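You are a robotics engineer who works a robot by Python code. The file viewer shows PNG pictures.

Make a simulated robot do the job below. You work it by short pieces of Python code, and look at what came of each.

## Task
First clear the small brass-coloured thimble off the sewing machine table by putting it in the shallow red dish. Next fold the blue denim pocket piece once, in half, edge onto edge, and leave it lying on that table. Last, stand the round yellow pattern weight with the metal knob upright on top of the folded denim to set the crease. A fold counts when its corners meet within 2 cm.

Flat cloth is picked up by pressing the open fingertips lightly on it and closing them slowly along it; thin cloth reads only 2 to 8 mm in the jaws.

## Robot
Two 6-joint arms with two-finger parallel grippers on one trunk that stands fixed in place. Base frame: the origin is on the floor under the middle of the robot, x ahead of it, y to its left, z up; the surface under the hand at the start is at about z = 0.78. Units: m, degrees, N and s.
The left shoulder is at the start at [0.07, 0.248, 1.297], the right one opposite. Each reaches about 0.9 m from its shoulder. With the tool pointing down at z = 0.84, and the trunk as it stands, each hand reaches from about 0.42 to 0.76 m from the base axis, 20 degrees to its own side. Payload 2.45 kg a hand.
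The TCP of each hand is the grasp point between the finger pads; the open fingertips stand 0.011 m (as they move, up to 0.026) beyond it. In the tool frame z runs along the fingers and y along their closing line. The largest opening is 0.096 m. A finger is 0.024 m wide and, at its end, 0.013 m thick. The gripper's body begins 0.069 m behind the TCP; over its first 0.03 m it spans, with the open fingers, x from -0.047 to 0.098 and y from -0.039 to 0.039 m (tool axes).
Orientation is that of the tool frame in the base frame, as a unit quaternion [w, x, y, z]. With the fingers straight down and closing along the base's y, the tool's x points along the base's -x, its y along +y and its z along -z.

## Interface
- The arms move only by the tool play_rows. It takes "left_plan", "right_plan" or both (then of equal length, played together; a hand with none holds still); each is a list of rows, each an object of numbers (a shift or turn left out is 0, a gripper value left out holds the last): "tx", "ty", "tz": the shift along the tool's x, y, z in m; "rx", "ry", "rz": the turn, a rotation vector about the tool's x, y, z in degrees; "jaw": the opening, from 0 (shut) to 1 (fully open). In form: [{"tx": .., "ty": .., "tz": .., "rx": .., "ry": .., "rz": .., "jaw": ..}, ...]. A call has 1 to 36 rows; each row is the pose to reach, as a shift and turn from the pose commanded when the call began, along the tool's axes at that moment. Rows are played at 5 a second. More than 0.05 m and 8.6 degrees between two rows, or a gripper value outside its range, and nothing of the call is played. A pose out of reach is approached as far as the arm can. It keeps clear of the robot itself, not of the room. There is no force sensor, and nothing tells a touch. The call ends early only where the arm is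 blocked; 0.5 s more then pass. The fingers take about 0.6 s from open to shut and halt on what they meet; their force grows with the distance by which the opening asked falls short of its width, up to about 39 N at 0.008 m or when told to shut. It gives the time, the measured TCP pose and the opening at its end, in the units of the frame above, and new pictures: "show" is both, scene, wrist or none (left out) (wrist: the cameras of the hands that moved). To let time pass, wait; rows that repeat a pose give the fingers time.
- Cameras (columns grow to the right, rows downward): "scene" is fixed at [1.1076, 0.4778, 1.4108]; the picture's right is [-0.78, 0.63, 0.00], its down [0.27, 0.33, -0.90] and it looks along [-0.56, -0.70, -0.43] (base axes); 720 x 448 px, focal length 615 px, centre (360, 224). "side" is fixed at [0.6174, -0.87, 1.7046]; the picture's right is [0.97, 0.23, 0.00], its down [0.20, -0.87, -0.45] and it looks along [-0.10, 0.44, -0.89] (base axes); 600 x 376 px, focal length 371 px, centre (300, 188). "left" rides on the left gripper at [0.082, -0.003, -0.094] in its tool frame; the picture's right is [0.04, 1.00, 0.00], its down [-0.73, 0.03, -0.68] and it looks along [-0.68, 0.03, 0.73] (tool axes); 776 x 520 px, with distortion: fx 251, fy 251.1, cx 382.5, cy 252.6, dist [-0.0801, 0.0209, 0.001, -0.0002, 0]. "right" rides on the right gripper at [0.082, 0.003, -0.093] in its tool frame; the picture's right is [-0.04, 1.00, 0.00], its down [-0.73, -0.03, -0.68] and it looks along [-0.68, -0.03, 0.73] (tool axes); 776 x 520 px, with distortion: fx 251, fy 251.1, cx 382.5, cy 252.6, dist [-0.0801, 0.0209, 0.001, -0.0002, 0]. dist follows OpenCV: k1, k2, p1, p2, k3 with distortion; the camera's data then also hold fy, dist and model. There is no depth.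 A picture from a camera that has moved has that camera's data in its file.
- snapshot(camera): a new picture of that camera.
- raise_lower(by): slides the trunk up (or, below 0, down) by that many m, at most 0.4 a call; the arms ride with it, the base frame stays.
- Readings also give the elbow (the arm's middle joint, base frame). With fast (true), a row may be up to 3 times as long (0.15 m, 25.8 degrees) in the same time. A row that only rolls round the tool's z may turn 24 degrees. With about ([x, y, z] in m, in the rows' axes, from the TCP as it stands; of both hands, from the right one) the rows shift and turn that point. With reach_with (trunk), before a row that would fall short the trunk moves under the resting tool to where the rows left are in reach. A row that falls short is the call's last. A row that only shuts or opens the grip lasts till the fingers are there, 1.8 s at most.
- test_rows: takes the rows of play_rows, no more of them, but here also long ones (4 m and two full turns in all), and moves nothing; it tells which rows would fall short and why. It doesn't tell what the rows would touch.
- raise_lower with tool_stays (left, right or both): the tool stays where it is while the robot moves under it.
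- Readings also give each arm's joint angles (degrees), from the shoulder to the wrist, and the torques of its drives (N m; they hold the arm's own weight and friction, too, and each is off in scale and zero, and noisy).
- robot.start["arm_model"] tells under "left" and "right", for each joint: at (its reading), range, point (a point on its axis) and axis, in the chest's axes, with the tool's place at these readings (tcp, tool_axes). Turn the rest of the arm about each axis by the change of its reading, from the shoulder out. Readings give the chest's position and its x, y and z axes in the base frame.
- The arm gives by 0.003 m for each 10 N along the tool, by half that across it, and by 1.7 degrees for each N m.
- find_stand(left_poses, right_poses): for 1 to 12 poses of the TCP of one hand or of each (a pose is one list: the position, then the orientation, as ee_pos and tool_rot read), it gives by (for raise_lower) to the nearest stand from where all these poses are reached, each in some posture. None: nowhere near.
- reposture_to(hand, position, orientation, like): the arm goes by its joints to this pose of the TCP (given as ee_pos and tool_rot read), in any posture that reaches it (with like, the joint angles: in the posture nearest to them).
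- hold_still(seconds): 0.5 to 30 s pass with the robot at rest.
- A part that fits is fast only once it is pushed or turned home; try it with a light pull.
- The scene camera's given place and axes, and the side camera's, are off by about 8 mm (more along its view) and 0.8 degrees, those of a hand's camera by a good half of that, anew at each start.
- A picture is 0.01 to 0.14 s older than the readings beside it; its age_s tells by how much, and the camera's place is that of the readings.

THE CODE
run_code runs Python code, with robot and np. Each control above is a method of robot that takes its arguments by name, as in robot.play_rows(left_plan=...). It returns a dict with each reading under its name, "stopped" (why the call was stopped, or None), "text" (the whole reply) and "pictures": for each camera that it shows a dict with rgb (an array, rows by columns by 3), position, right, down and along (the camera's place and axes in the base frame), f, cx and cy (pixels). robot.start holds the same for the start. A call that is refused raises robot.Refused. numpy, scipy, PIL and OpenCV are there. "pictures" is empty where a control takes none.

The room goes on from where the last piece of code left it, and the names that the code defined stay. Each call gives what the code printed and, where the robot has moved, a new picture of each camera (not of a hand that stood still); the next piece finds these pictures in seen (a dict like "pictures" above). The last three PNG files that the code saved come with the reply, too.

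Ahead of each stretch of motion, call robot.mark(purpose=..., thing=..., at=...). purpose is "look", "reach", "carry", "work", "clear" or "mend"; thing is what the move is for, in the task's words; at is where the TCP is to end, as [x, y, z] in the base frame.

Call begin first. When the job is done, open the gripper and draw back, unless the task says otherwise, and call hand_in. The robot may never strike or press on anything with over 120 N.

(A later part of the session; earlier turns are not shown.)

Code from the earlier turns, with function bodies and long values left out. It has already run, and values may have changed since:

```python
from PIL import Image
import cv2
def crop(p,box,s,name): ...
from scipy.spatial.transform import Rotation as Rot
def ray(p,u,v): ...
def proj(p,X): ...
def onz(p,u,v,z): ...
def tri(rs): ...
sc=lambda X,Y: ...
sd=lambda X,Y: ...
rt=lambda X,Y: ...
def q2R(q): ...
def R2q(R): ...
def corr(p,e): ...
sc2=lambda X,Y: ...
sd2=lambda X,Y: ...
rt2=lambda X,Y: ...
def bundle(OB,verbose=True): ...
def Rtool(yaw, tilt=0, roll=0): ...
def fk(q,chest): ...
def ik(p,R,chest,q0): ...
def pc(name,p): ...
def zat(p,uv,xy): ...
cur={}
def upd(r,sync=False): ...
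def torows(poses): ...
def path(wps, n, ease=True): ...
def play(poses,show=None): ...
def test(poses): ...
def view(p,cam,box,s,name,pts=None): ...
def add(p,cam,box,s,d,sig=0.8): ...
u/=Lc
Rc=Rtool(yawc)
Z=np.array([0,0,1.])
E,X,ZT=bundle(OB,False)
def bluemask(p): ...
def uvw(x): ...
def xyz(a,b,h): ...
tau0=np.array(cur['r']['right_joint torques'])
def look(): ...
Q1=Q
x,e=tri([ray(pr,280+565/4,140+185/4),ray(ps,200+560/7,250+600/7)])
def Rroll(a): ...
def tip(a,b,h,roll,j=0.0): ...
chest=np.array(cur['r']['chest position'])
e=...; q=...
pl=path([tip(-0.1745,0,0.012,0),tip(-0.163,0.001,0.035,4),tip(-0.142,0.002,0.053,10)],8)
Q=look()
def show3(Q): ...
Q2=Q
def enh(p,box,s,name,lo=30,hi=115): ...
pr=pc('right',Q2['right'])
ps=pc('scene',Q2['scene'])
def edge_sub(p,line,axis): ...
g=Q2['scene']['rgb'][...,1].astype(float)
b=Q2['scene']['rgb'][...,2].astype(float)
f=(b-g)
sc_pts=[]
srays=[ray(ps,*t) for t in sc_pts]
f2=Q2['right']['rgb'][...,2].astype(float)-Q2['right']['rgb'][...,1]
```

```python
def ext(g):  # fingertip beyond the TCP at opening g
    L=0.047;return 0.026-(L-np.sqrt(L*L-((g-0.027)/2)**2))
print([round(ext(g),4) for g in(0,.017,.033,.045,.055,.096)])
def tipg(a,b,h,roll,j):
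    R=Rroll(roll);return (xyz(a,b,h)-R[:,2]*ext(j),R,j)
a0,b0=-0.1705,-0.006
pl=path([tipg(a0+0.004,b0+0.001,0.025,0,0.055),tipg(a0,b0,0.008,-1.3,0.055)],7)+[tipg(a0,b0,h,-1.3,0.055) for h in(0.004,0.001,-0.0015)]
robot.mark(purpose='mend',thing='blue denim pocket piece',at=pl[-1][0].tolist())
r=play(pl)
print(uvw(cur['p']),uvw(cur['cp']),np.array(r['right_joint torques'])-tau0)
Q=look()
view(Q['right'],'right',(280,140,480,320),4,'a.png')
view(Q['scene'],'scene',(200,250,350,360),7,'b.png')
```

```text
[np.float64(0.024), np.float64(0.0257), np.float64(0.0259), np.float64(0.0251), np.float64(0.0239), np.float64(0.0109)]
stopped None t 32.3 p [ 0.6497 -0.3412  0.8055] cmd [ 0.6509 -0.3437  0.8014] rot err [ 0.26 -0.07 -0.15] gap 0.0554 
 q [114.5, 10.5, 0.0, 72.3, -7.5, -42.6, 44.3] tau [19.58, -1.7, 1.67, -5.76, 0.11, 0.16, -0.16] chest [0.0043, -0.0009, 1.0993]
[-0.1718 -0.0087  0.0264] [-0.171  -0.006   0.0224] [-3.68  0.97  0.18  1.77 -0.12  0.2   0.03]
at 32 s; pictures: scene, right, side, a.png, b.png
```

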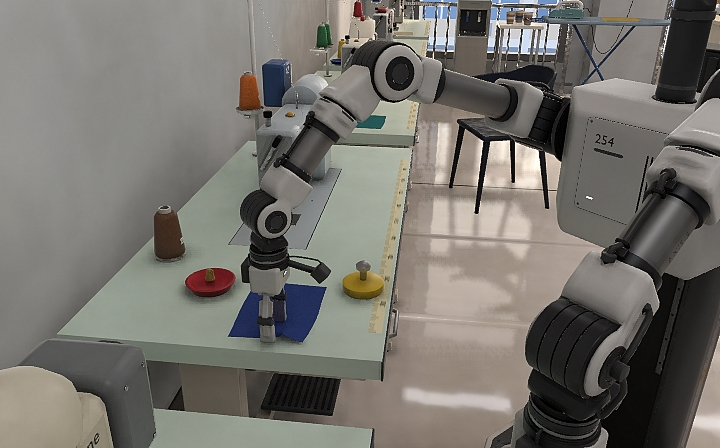

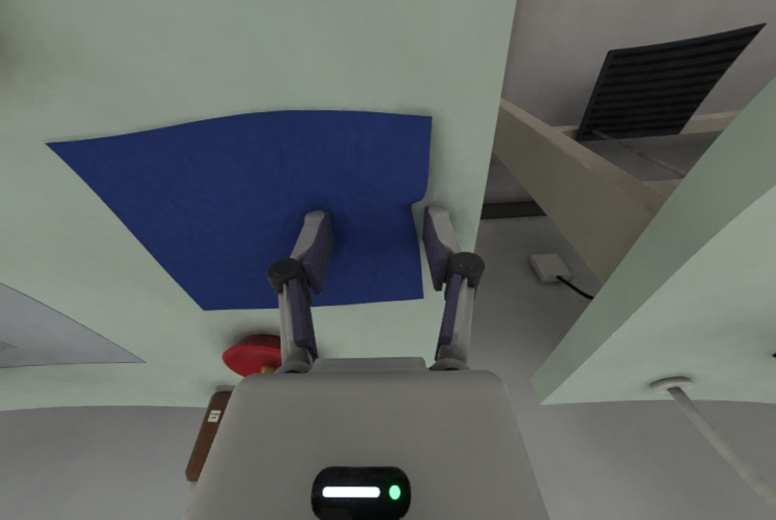

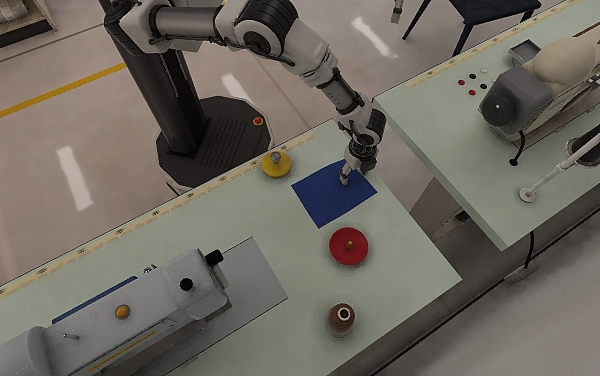

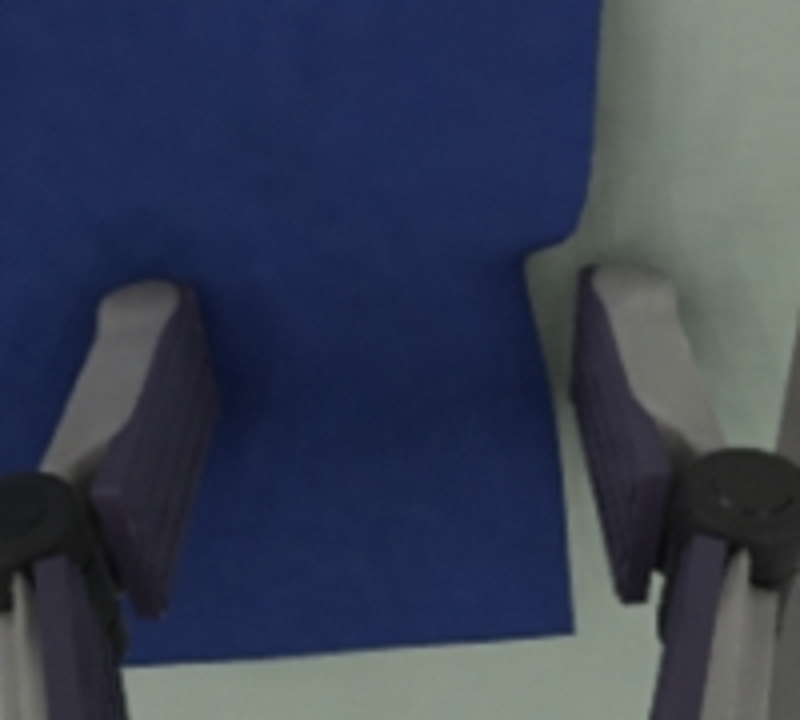

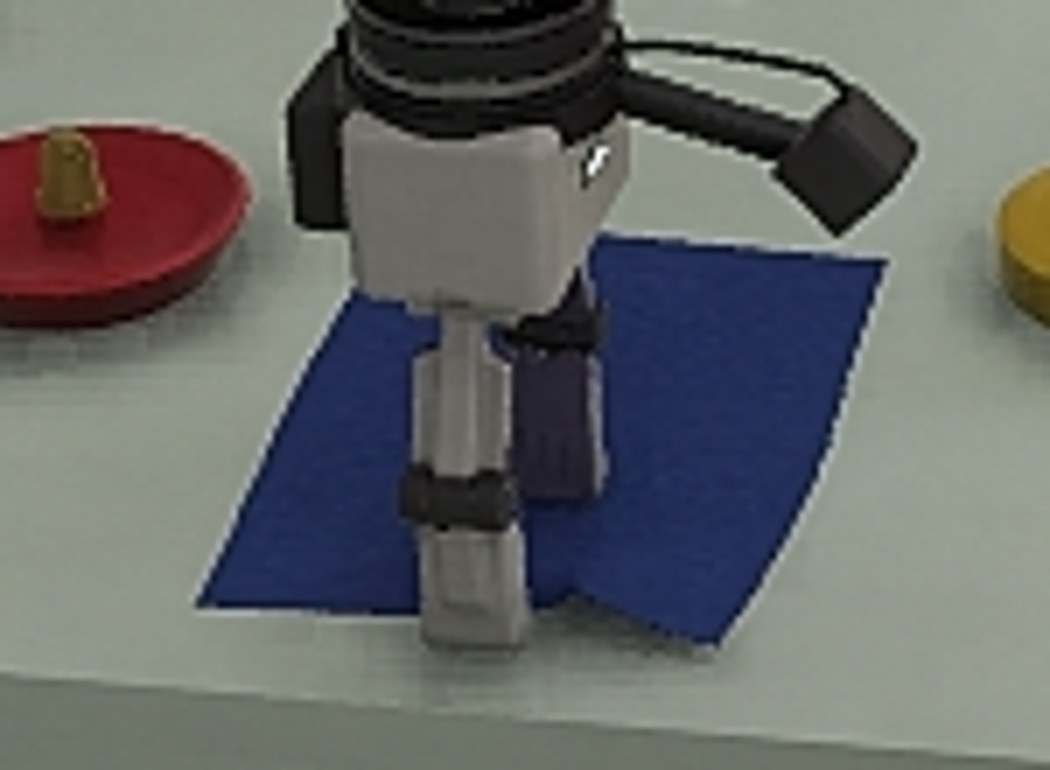

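```python
pl=[tipg(a0,b0,-0.0012,-1.3,j) for j in np.linspace(0.055,0.027,8)[1:]]
robot.mark(purpose='work',thing='blue denim pocket piece',at=pl[-1][0].tolist())
r=play(pl)
print(uvw(cur['p']),uvw(cur['cp']),np.array(r['right_joint torques'])-tau0)
Q=look()
view(Q['right'],'right',(280,140,480,320),4,'a.png')
view(Q['scene'],'scene',(200,250,350,360),7,'b.png')
enh(Q['right'],(270,90,450,310),4,'c.png',30,90)
```

```text
stopped None t 35.3 p [ 0.6502 -0.3422  0.8074] cmd [ 0.6509 -0.3437  0.8038] rot err [ 0.1   0.13 -0.15] gap 0.0265 
 q [114.7, 10.4, 0.0, 72.3, -7.7, -43.0, 44.3] tau [19.8, -2.23, 1.36, -5.74, 0.41, 0.4, -0.21] chest [0.0042, -0.0009, 1.0992]
[-0.1715 -0.0076  0.0283] [-0.1711 -0.006   0.0248] [-3.46  0.44 -0.13  1.79  0.18  0.44 -0.02]
at 35 s; pictures: scene, right, side, a.png, b.png, c.png
```

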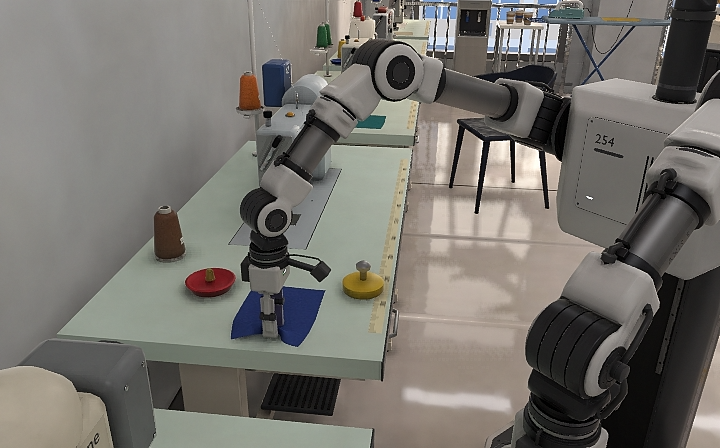

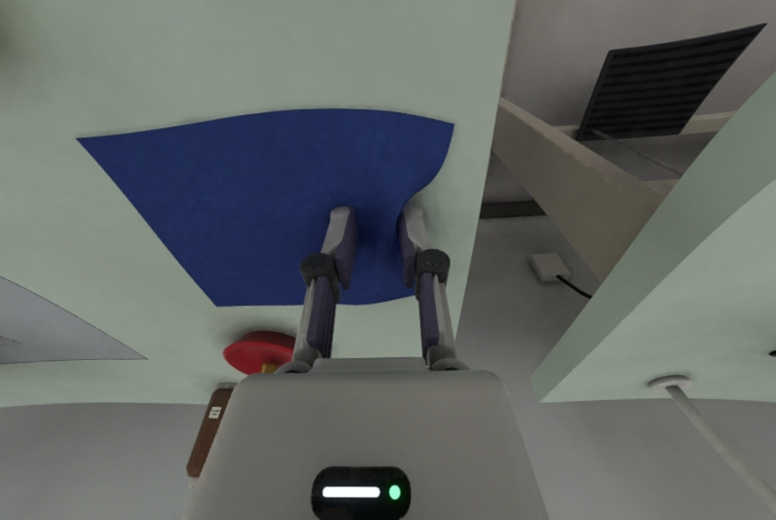

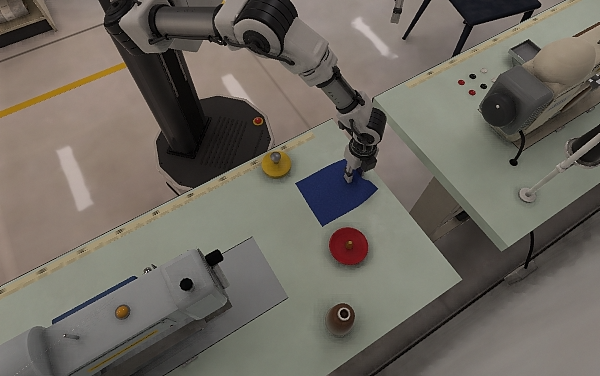

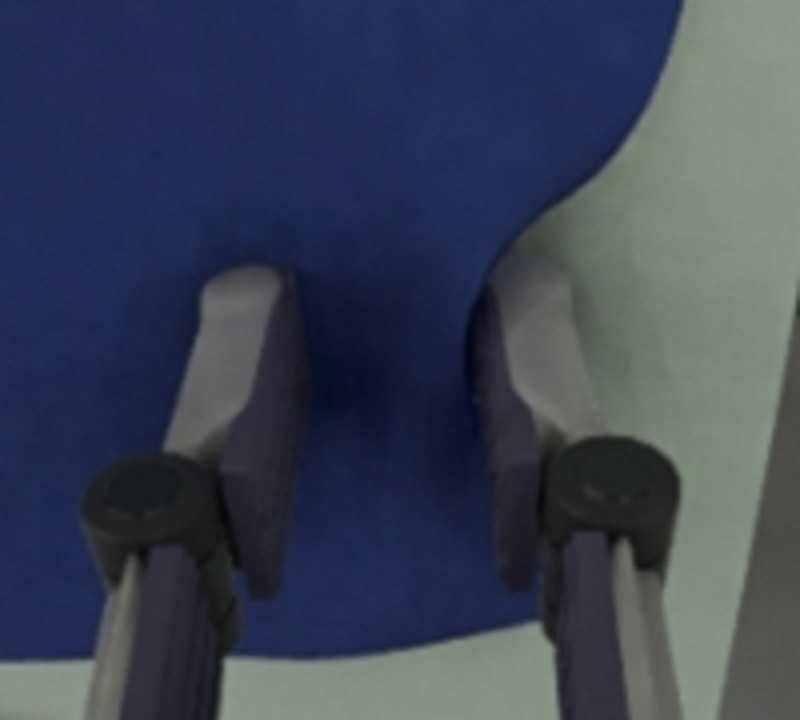

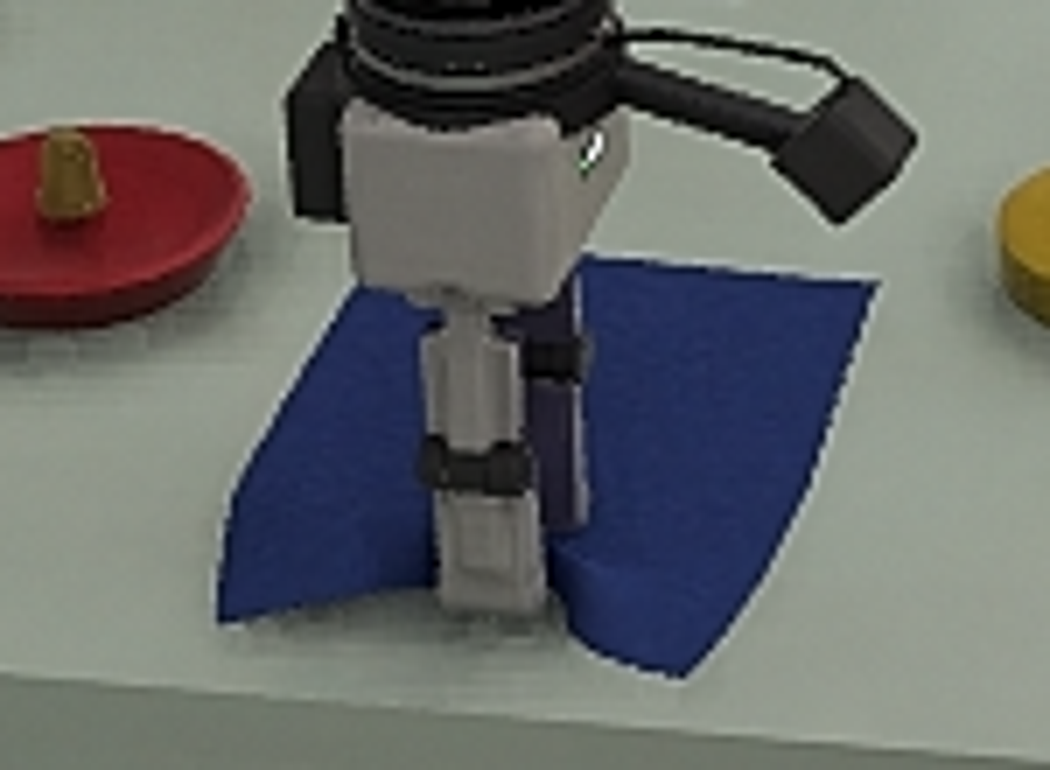

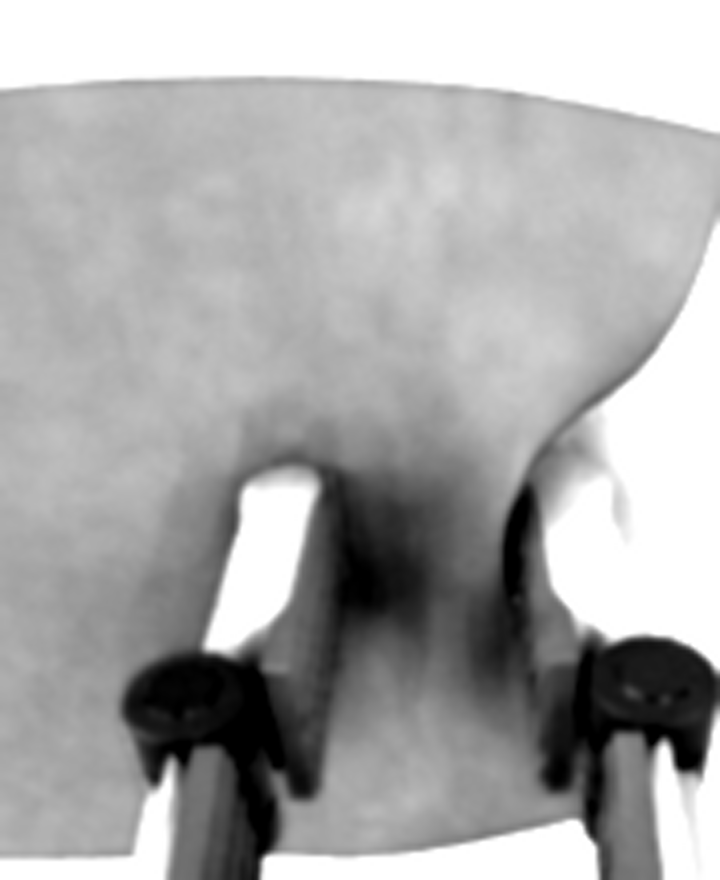

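```python
pl=[tipg(a0,b0,-0.0006,-1.3,j) for j in np.linspace(0.027,0.0,8)[1:]]
robot.mark(purpose='work',thing='blue denim pocket piece',at=pl[-1][0].tolist())
r=play(pl)
print(uvw(cur['p']),uvw(cur['cp']),np.array(r['right_joint torques'])-tau0)
Q=look();Q3=Q
view(Q['right'],'right',(280,140,480,320),4,'a.png')
view(Q['scene'],'scene',(200,250,350,360),7,'b.png')
view(Q['side'],'side',(260,130,400,250),7,'c.png')
```

```text
stopped None t 38.3 p [ 0.6506 -0.3423  0.8069] cmd [ 0.6509 -0.3437  0.8025] rot err [-0.05  0.07 -0.15] gap 0.0022 
 q [114.6, 10.4, 0.0, 72.1, -7.7, -43.0, 44.4] tau [18.73, -2.3, 1.6, -5.12, 0.13, 0.23, -0.19] chest [0.004, -0.0007, 1.0992]
[-0.1718 -0.0072  0.0278] [-0.171  -0.006   0.0234] [-4.53  0.37  0.11  2.41 -0.1   0.27  0.  ]
at 39 s; pictures: scene, right, side, a.png, b.png, c.png
```

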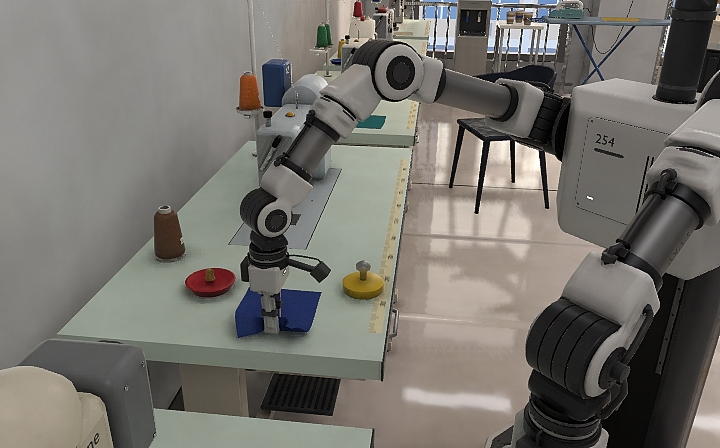

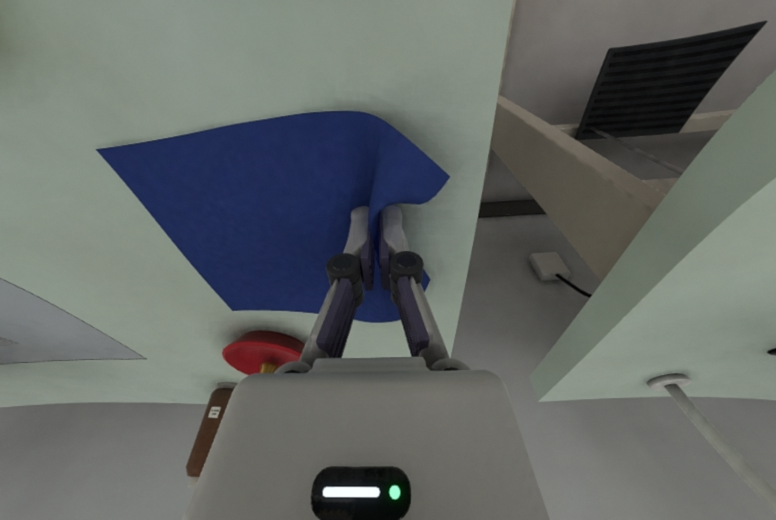

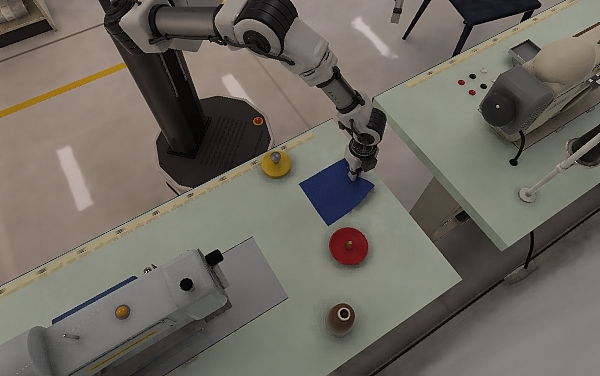

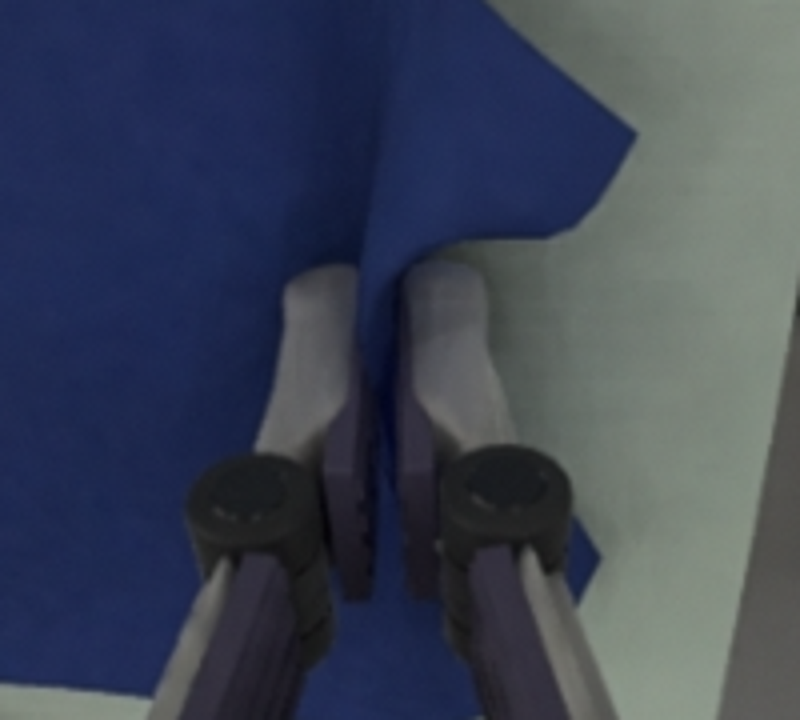

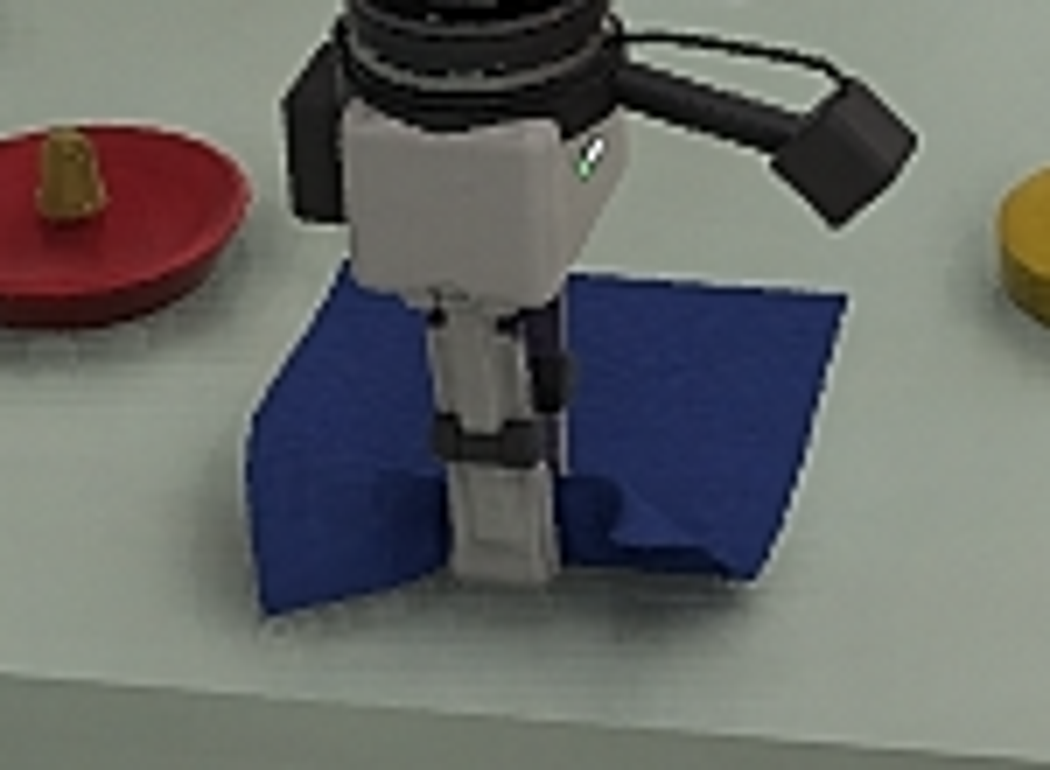

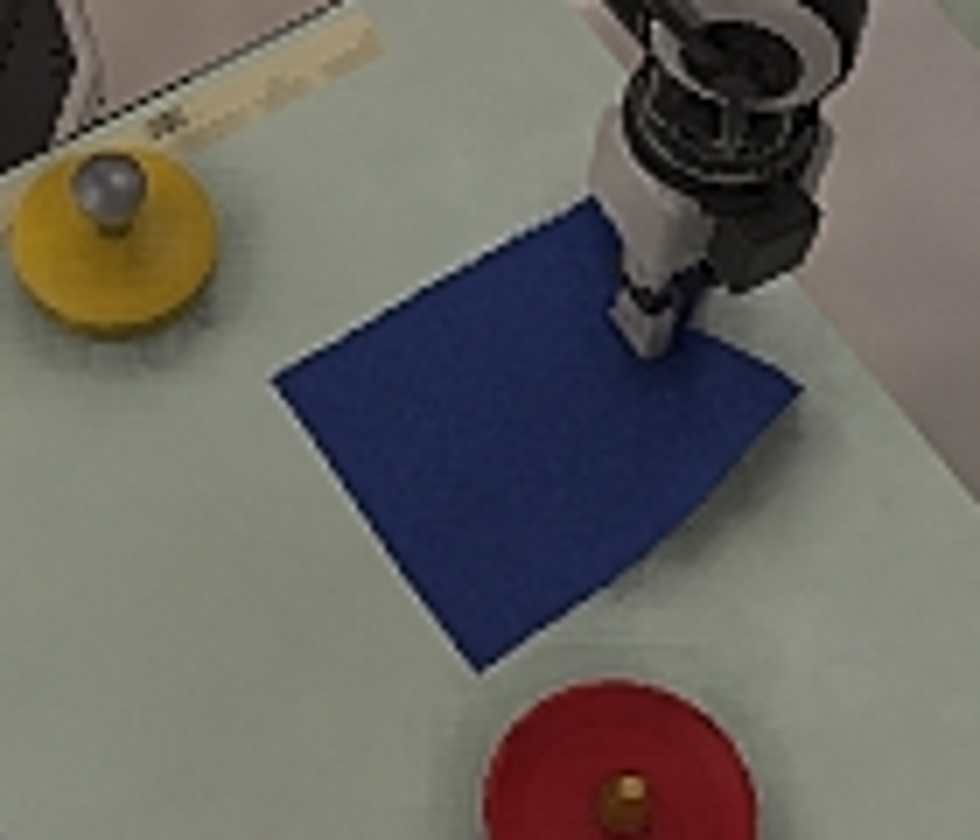

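```python
def cams(Q): return pc('right',Q['right']),pc('scene',Q['scene']),pc('side',Q['side'])
pr,ps,pd=cams(Q)
print('A',uvw(onz(pr,96.5,149.5,ZT+.001)),uvw(onz(ps,200+848/7,250+296/7,ZT+.001)),uvw(onz(pd,260+270/7,130+380/7,ZT+.001)))
print('B',uvw(onz(pr,232.5,309.5,ZT+.001)),uvw(onz(pd,260+479/7,130+675/7,ZT+.001)))
x,e=tri([ray(pr,430,279),ray(ps,200+266/7,250+617/7),ray(pd,260+806/7,130+388/7)]);print('C',uvw(x),e)
for t in((612,540),(755,580),(700,546)):
    x,e=tri([ray(pr,450,177),ray(ps,200+t[0]/7,250+t[1]/7)]);print('D?',uvw(x),e)
view(Q['right'],'right',(320,90,470,340),5,'a.png')
enh(Q['scene'],(225,295,325,345),12,'b.png',30,110)
```

```text
A [-0.0264 -0.0619  0.001 ] [-0.0279 -0.0612  0.001 ] [-0.0244 -0.0609  0.001 ]
B [-0.0349  0.084   0.001 ] [-0.0337  0.0869  0.001 ]
C [-0.2093  0.0453  0.0024] [0.0007, 0.0008, 0.0003]
D? [-0.2062 -0.0474  0.0328] [0.004, 0.004]
D? [-0.2052 -0.0672  0.0332] [0.0137, 0.0137]
D? [-0.2045 -0.0604  0.0371] [0.0058, 0.0058]
at 39 s; pictures: a.png, b.png
```

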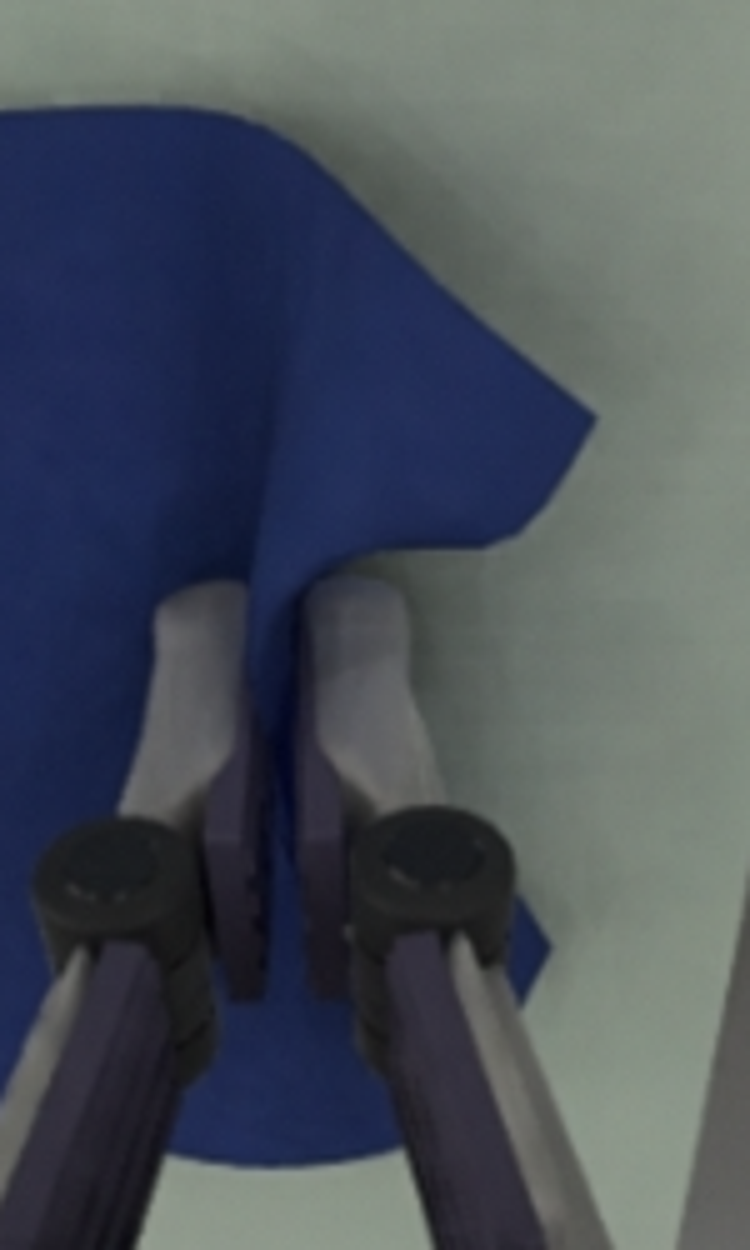

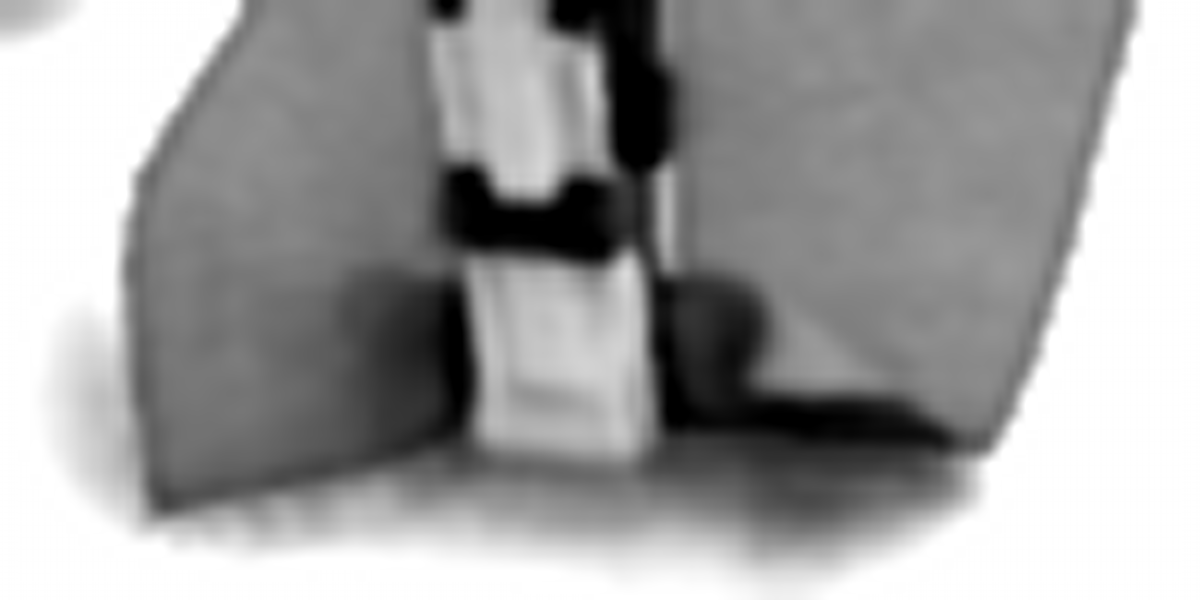

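```python
pl=path([tip(-0.169,-0.006,0.014,0),tip(-0.156,-0.004,0.038,8),tip(-0.130,-0.001,0.052,22)],10)
t=robot.test_rows(right_plan=torows(pl))['text'];print(t);assert 'every row' in t
robot.mark(purpose='work',thing='blue denim pocket piece',at=pl[-1][0].tolist())
r=play(pl)
Q=look();Q4=Q;show3(Q)
```

```text
every row is in reach
stopped None t 44.3 p [ 0.6144 -0.3798  0.8549] cmd [ 0.6165 -0.3814  0.8552] rot err [ 0.51  0.04 -0.29] gap 0.0022 
 q [129.0, 28.1, 0.0, 93.2, 7.8, -23.3, 17.5] tau [18.94, -6.79, 1.57, -5.93, 0.31, 0.16, -0.13] chest [0.0053, -0.001, 1.0982]
at 45 s; pictures: scene, right, side, a.png, b.png, c.png
```

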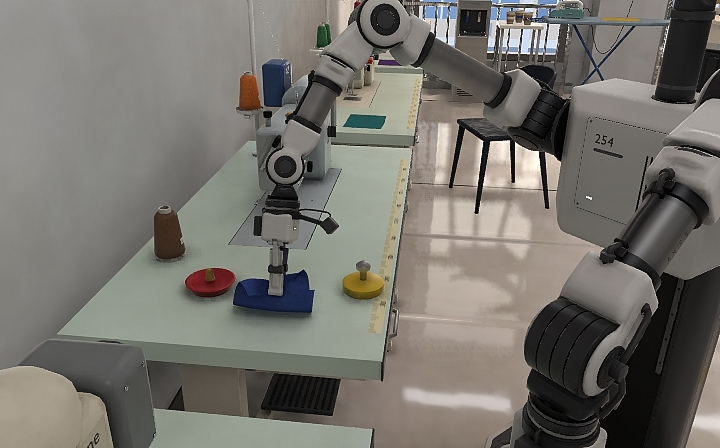

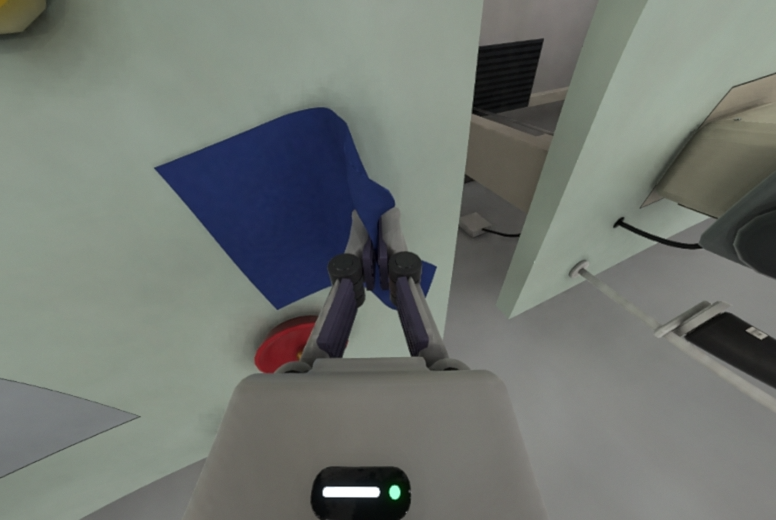

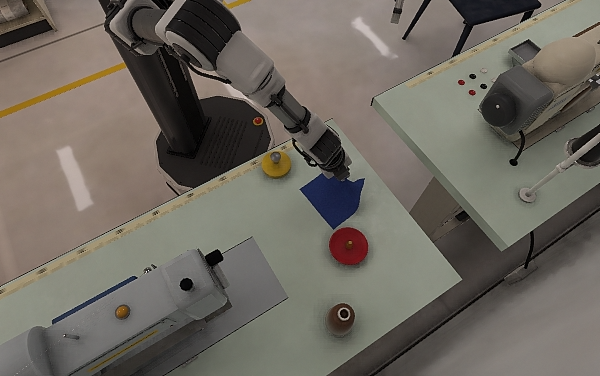

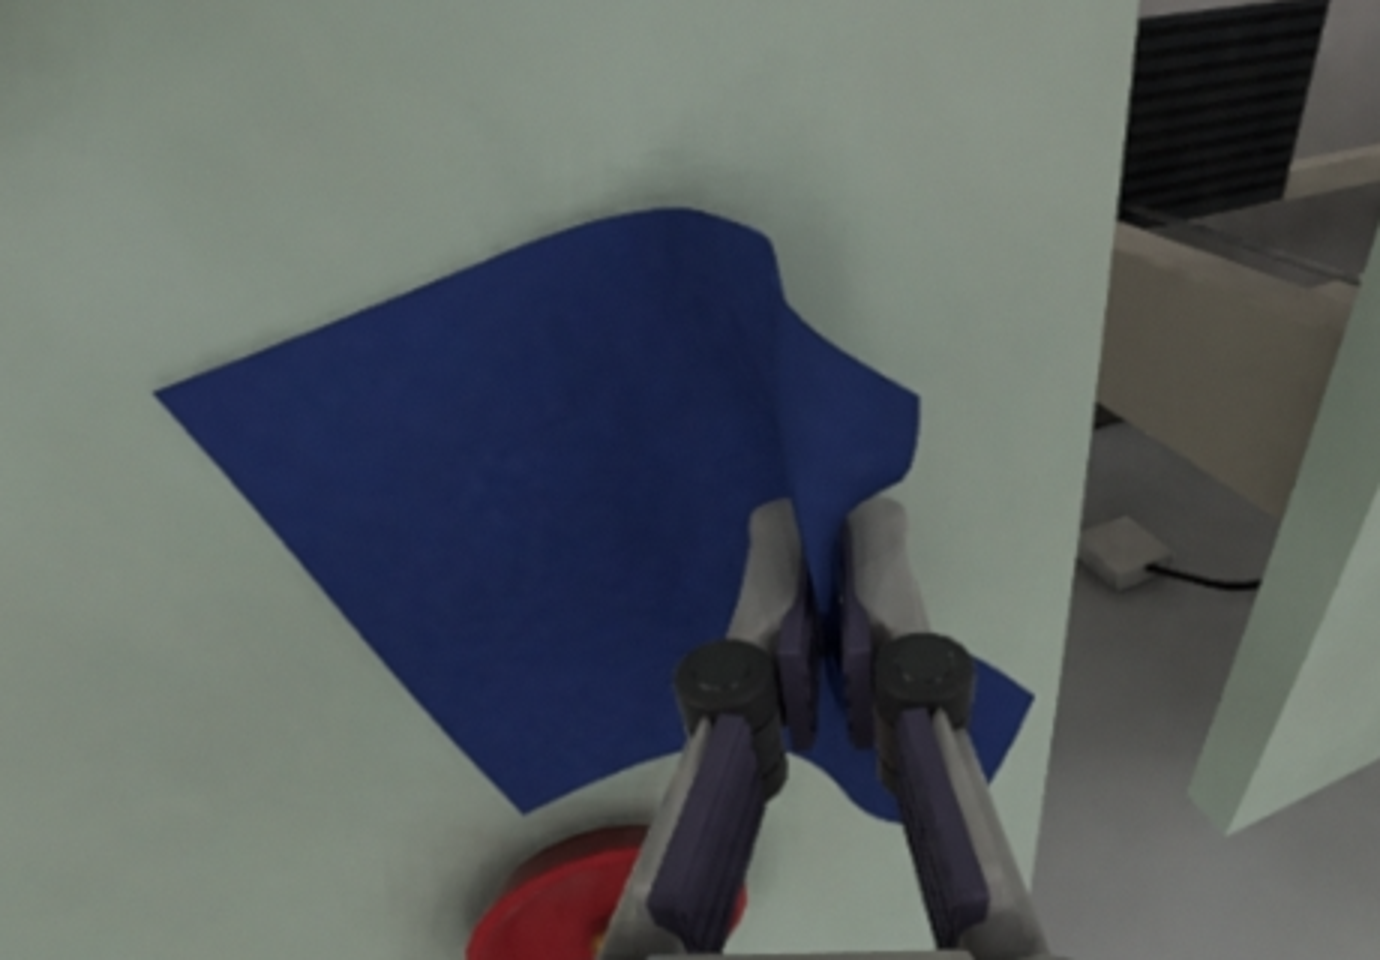

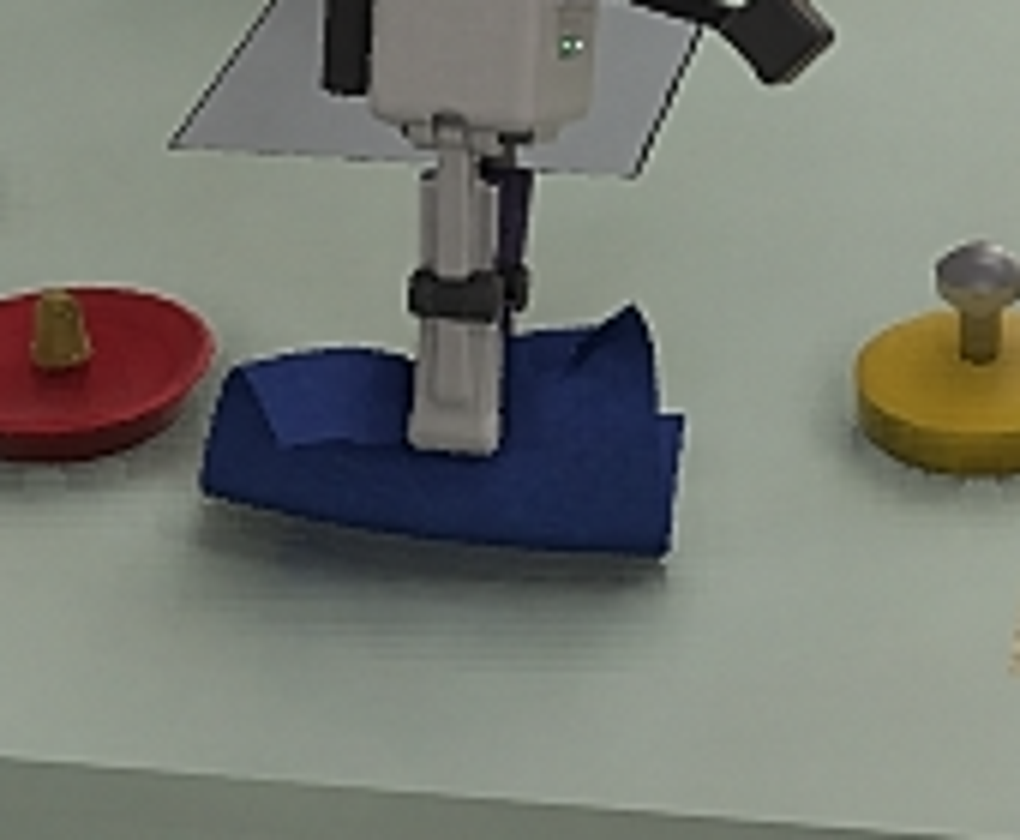

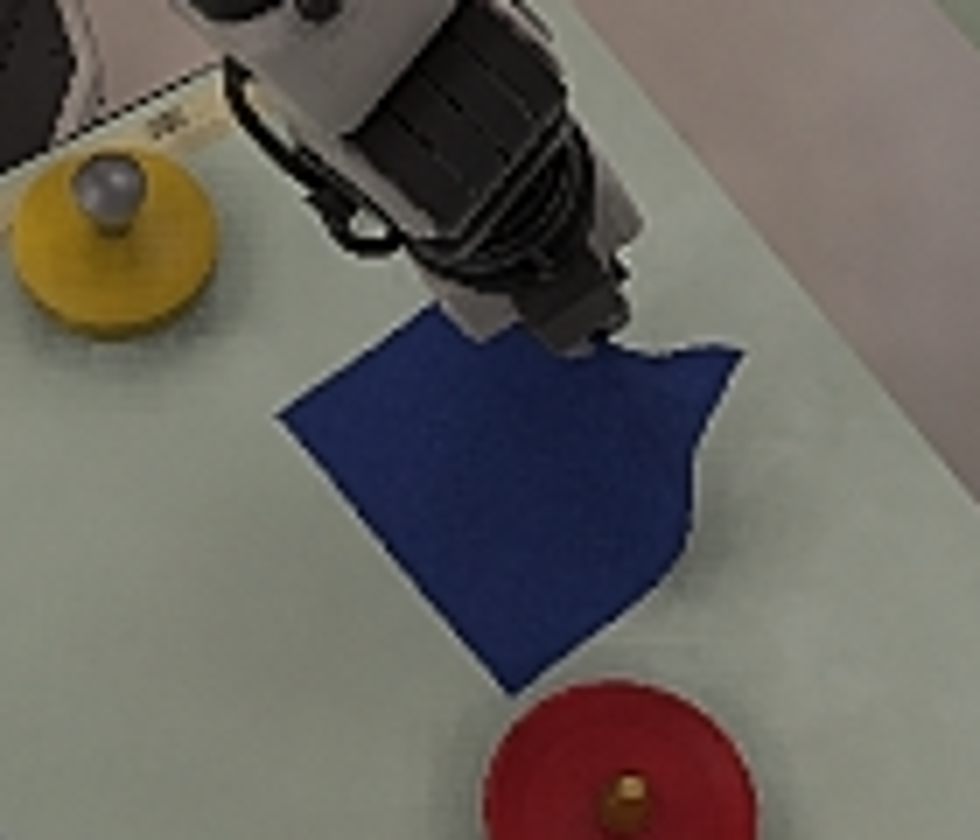

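```python
pr,ps,pd=cams(Q)
R3=lambda a,b:(100+a/3-.5,40+b/3-.5);S3=lambda a,b:(200+a/6,220+b/6);D3=lambda a,b:(260+a/7,130+b/7)
def T(name,*rs):
    x,e=tri(list(rs));print(name,uvw(x),e);return uvw(x)
A_=T('A',ray(pr,*R3(153,393)),ray(ps,*S3(685,414)),ray(pd,*D3(274,414)))
B_=T('B',ray(pr,*R3(525,814)),ray(pd,*D3(513,697)))
T('C',ray(pr,*R3(1035,696)),ray(ps,*S3(281,446)),ray(pd,*D3(746,351)))
T('D',ray(pr,*R3(919,396)),ray(ps,*S3(634,303)))
T('D alt',ray(pr,*R3(919,396)),ray(ps,*S3(572,365)))
T('kink',ray(pr,*R3(908,470)),ray(ps,*S3(572,365)))
T('kink',ray(pr,*R3(908,470)),ray(ps,*S3(634,303)))
T('AD bend',ray(pr,*R3(768,238)),ray(ps,*S3(665,555)))
print('tip',uvw(cur['p']+cur['R'][:,2]*.026),'dish',uvw(X['dish']),'knob',uvw(X['knob']))
d=B_-A_;print('mid',(A_+B_)/2,'axis angle',np.degrees(np.arctan2(-d[0],d[1])))
enh(Q['scene'],(225,262,325,322),12,'b.png',20,110)
view(Q['right'],'right',(290,90,450,330),5,'a.png')
```

```text
A [-0.0185 -0.045   0.0023] [0.001, 0.0009, 0.0012]
B [-0.0397  0.1013  0.0036] [0.0001, 0.0001]
C [-0.1713  0.0411  0.0698] [0.0036, 0.0026, 0.0038]
D [-0.1266 -0.0576  0.1033] [0.0, 0.0]
D alt [-0.1367 -0.0439  0.0846] [0.0035, 0.0035]
kink [-0.1338 -0.0388  0.0851] [0.0013, 0.0013]
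kink [-0.1242 -0.0538  0.1041] [0.0038, 0.0038]
AD bend [-0.134  -0.0611  0.0225] [0.0058, 0.0058]
tip [-0.1297 -0.0037  0.0518] dish [-0.0467  0.1611  0.0152] knob [ 0.0035 -0.1409  0.0529]
mid [-0.0291  0.0281  0.0029] axis angle 8.221207708260689
at 45 s; pictures: b.png, a.png
```

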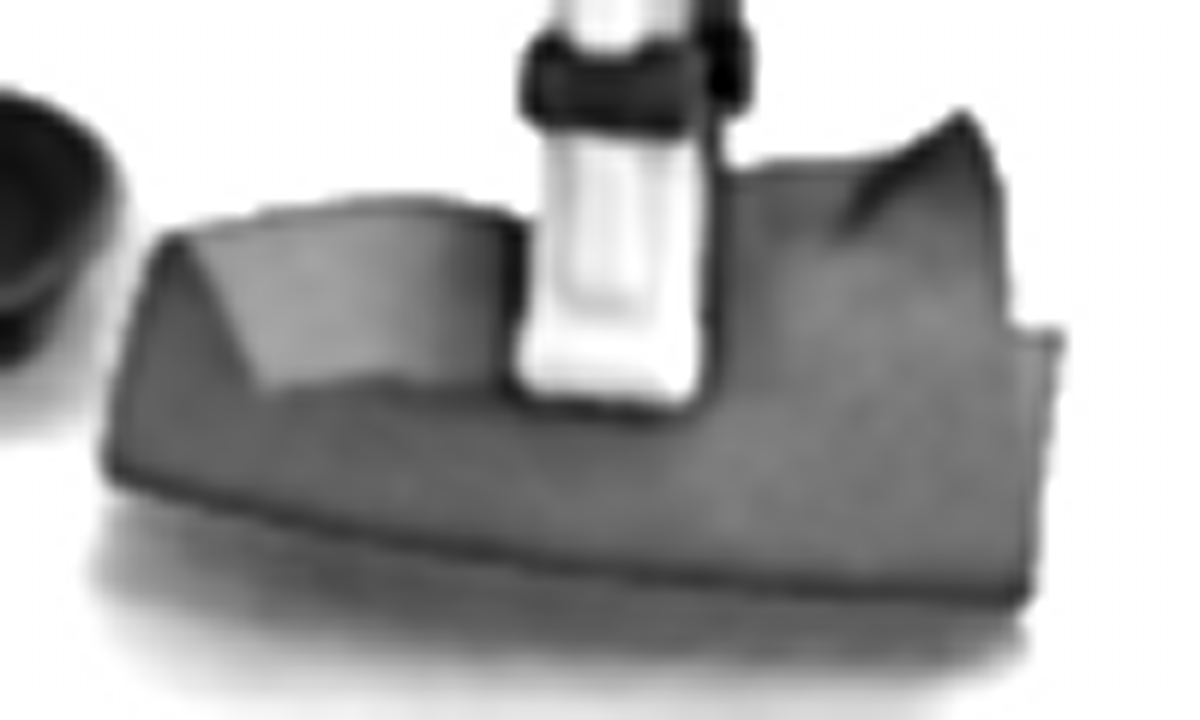

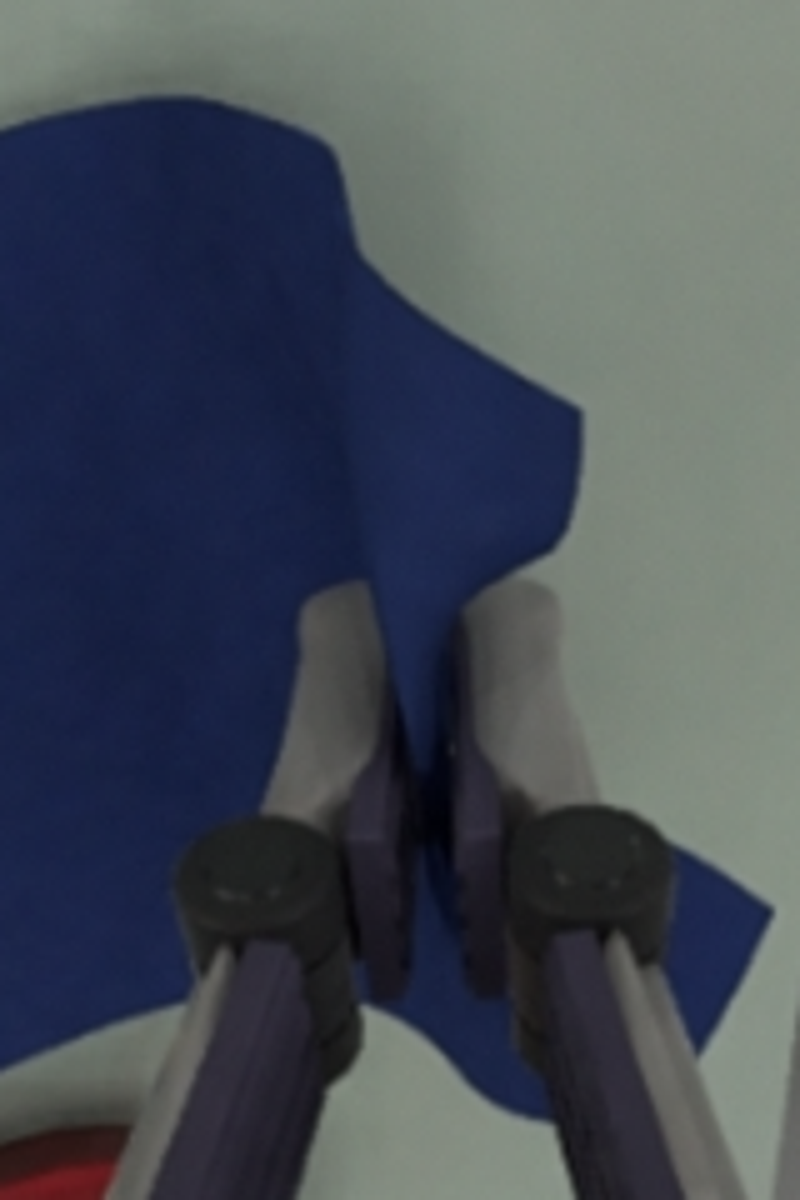

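```python
def contour(p,thr,box):
    a=p['rgb'][box[1]:box[3],box[0]:box[2]].astype(np.float32);f=(a[...,2]-a[...,1])/(a.sum(2)/3+20)
    f=cv2.resize(f,None,fx=6,fy=6,interpolation=cv2.INTER_CUBIC)
    cs,_=cv2.findContours((f>thr).astype(np.uint8),cv2.RETR_EXTERNAL,cv2.CHAIN_APPROX_NONE)
    c=max(cs,key=cv2.contourArea)[:,0,:];return (c+.5)/6+box[:2]
cs_=contour(Q['scene'],0.2,(225,262,325,322));cs_=cs_[cs_[:,0]>303]
sr=[ray(ps,*t) for t in cs_[::2]]
for t in[(153,393),(300,333),(420,286),(500,253),(580,226),(640,211),(690,209),(730,220),(768,238),(777,270),(787,303),(830,342),(875,370),(919,396)]:
    rr=ray(pr,*R3(*t));c_=[tri([rr,s]) for s in sr];e=np.array([x[1][0] for x in c_])
    ks=[k for k in range(1,len(e)-1) if e[k]<=e[k-1] and e[k]<e[k+1] and e[k]<0.002]
    print(t,[uvw(c_[k][0]).round(3).tolist() for k in ks])
def Rry(roll,yaw): return Rot.from_euler('z',yaw,degrees=True).as_matrix()@Rroll(roll)
def tp(a,b,h,roll,yaw,j=0.0,e=0.026):
    R=Rry(roll,yaw);return (xyz(a,b,h)-R[:,2]*e,R,j)
chest=np.array(cur['r']['chest position']);q=np.array(cur['r']['right_joint angles'])
for w in((-.115,.003,.048,32,3),(-.10,.009,.038,43,6),(-.085,.014,.02,55,9),(-.085,.014,.02,65,9),(-.05,.02,.04,55,9)):
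    p,R,_=tp(*w);q,e=ik(p,R,chest,q);pts=fk(q,chest)[2];print(w,q.round(),round(e,1),pts[3],pts[5])
```

```text
(153, 393) [[0.018, -0.021, -0.08], [0.002, -0.032, -0.044], [0.001, -0.033, -0.041], [-0.002, -0.035, -0.035], [-0.007, -0.037, -0.024], [-0.008, -0.039, -0.02], [-0.013, -0.041, -0.01], [-0.014, -0.042, -0.007], [-0.017, -0.043, -0.001]]
(300, 333) [[-0.034, -0.037, -0.046], [-0.036, -0.041, -0.037], [-0.04, -0.044, -0.021], [-0.042, -0.045, -0.017], [-0.042, -0.046, -0.014], [-0.044, -0.046, -0.008], [-0.045, -0.048, -0.002], [-0.046, -0.049, 0.0], [-0.047, -0.049, 0.004], [-0.048, -0.05, 0.007], [-0.048, -0.051, 0.009], [-0.05, -0.053, 0.016], [-0.051, -0.053, 0.019]]
(420, 286) [[-0.067, -0.047, -0.023], [-0.068, -0.05, -0.016], [-0.07, -0.052, -0.003], [-0.07, -0.053, 0.002], [-0.071, -0.053, 0.004], [-0.071, -0.054, 0.007], [-0.072, -0.055, 0.012], [-0.072, -0.056, 0.015], [-0.073, -0.056, 0.018], [-0.073, -0.057, 0.021], [-0.073, -0.057, 0.023], [-0.074, -0.059, 0.03], [-0.074, -0.059, 0.032]]
(500, 253) [[-0.086, -0.053, -0.01], [-0.086, -0.055, -0.004], [-0.087, -0.057, 0.006], [-0.087, -0.057, 0.009], [-0.087, -0.058, 0.011], [-0.087, -0.058, 0.013], [-0.087, -0.059, 0.016], [-0.087, -0.059, 0.018], [-0.087, -0.06, 0.021], [-0.087, -0.06, 0.024], [-0.088, -0.061, 0.027], [-0.088, -0.061, 0.03], [-0.088, -0.062, 0.032], [-0.088, -0.062, 0.033], [-0.088, -0.063, 0.037], [-0.088, -0.063, 0.039], [-0.088, -0.063, 0.041]]
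(580, 226) [[-0.103, -0.058, 0.001], [-0.102, -0.059, 0.007], [-0.102, -0.061, 0.014], [-0.102, -0.061, 0.016], [-0.102, -0.061, 0.019], [-0.102, -0.062, 0.021], [-0.102, -0.062, 0.022], [-0.101, -0.062, 0.025], [-0.101, -0.063, 0.027], [-0.101, -0.063, 0.03], [-0.101, -0.064, 0.033], [-0.101, -0.064, 0.035], [-0.101, -0.065, 0.038], [-0.101, -0.065, 0.041], [-0.1, -0.066, 0.046], [-0.1, -0.066, 0.048]]
(640, 211) [[-0.114, -0.061, 0.008], [-0.113, -0.062, 0.014], [-0.112, -0.063, 0.024], [-0.112, -0.064, 0.026], [-0.111, -0.064, 0.029], [-0.111, -0.065, 0.031], [-0.111, -0.065, 0.032], [-0.11, -0.066, 0.037], [-0.11, -0.066, 0.039], [-0.11, -0.066, 0.041], [-0.11, -0.067, 0.043], [-0.109, -0.067, 0.045], [-0.109, -0.068, 0.05], [-0.108, -0.068, 0.051]]
(690, 209) [[-0.123, -0.06, 0.013], [-0.121, -0.063, 0.019], [-0.12, -0.065, 0.03], [-0.119, -0.065, 0.033], [-0.119, -0.065, 0.035], [-0.118, -0.066, 0.039], [-0.117, -0.067, 0.042], [-0.117, -0.067, 0.044], [-0.116, -0.068, 0.049], [-0.116, -0.068, 0.05], [-0.115, -0.069, 0.055], [-0.115, -0.069, 0.057]]
(730, 220) [[-0.129, -0.058, 0.017], [-0.123, -0.066, 0.043], [-0.122, -0.066, 0.046], [-0.122, -0.067, 0.048], [-0.121, -0.067, 0.05], [-0.121, -0.067, 0.052], [-0.12, -0.068, 0.056], [-0.119, -0.069, 0.058], [-0.119, -0.068, 0.061]]
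(768, 238) [[-0.135, -0.055, 0.021], [-0.123, -0.065, 0.064]]
(777, 270) [[-0.136, -0.051, 0.022], [-0.123, -0.062, 0.068]]
(787, 303) [[-0.12, -0.061, 0.079]]
(830, 342) [[-0.121, -0.06, 0.091]]
(875, 370) [[-0.124, -0.059, 0.097]]
(919, 396) []
(-0.115, 0.003, 0.048, 32, 3) [129.  36.   0.  94.  25. -23.  -9.] 0.0 [ 0.3268 -0.4693  1.2636] [ 0.5281 -0.4751  1.0243]
(-0.1, 0.009, 0.038, 43, 6) [126.  44.   0.  92.  42. -29. -34.] 0.0 [ 0.3081 -0.5077  1.2323] [ 0.5019 -0.5203  0.9872]
(-0.085, 0.014, 0.02, 55, 9) [118.  48.   0.  87.  55. -43. -52.] 0.0 [ 0.3057 -0.5277  1.1893] [ 0.4804 -0.5642  0.9325]
(-0.085, 0.014, 0.02, 65, 9) [112.  49.   0.  83.  64. -55. -61.] 0.0 [ 0.3113 -0.5301  1.1636] [ 0.4676 -0.5799  0.8973]
(-0.05, 0.02, 0.04, 55, 9) [125.  56.   0.  88.  41. -42. -45.] 0.0 [ 0.2624 -0.5577  1.1937] [ 0.4584 -0.5921  0.9525]
at 45 s; pictures: none, as the robot has not moved
```

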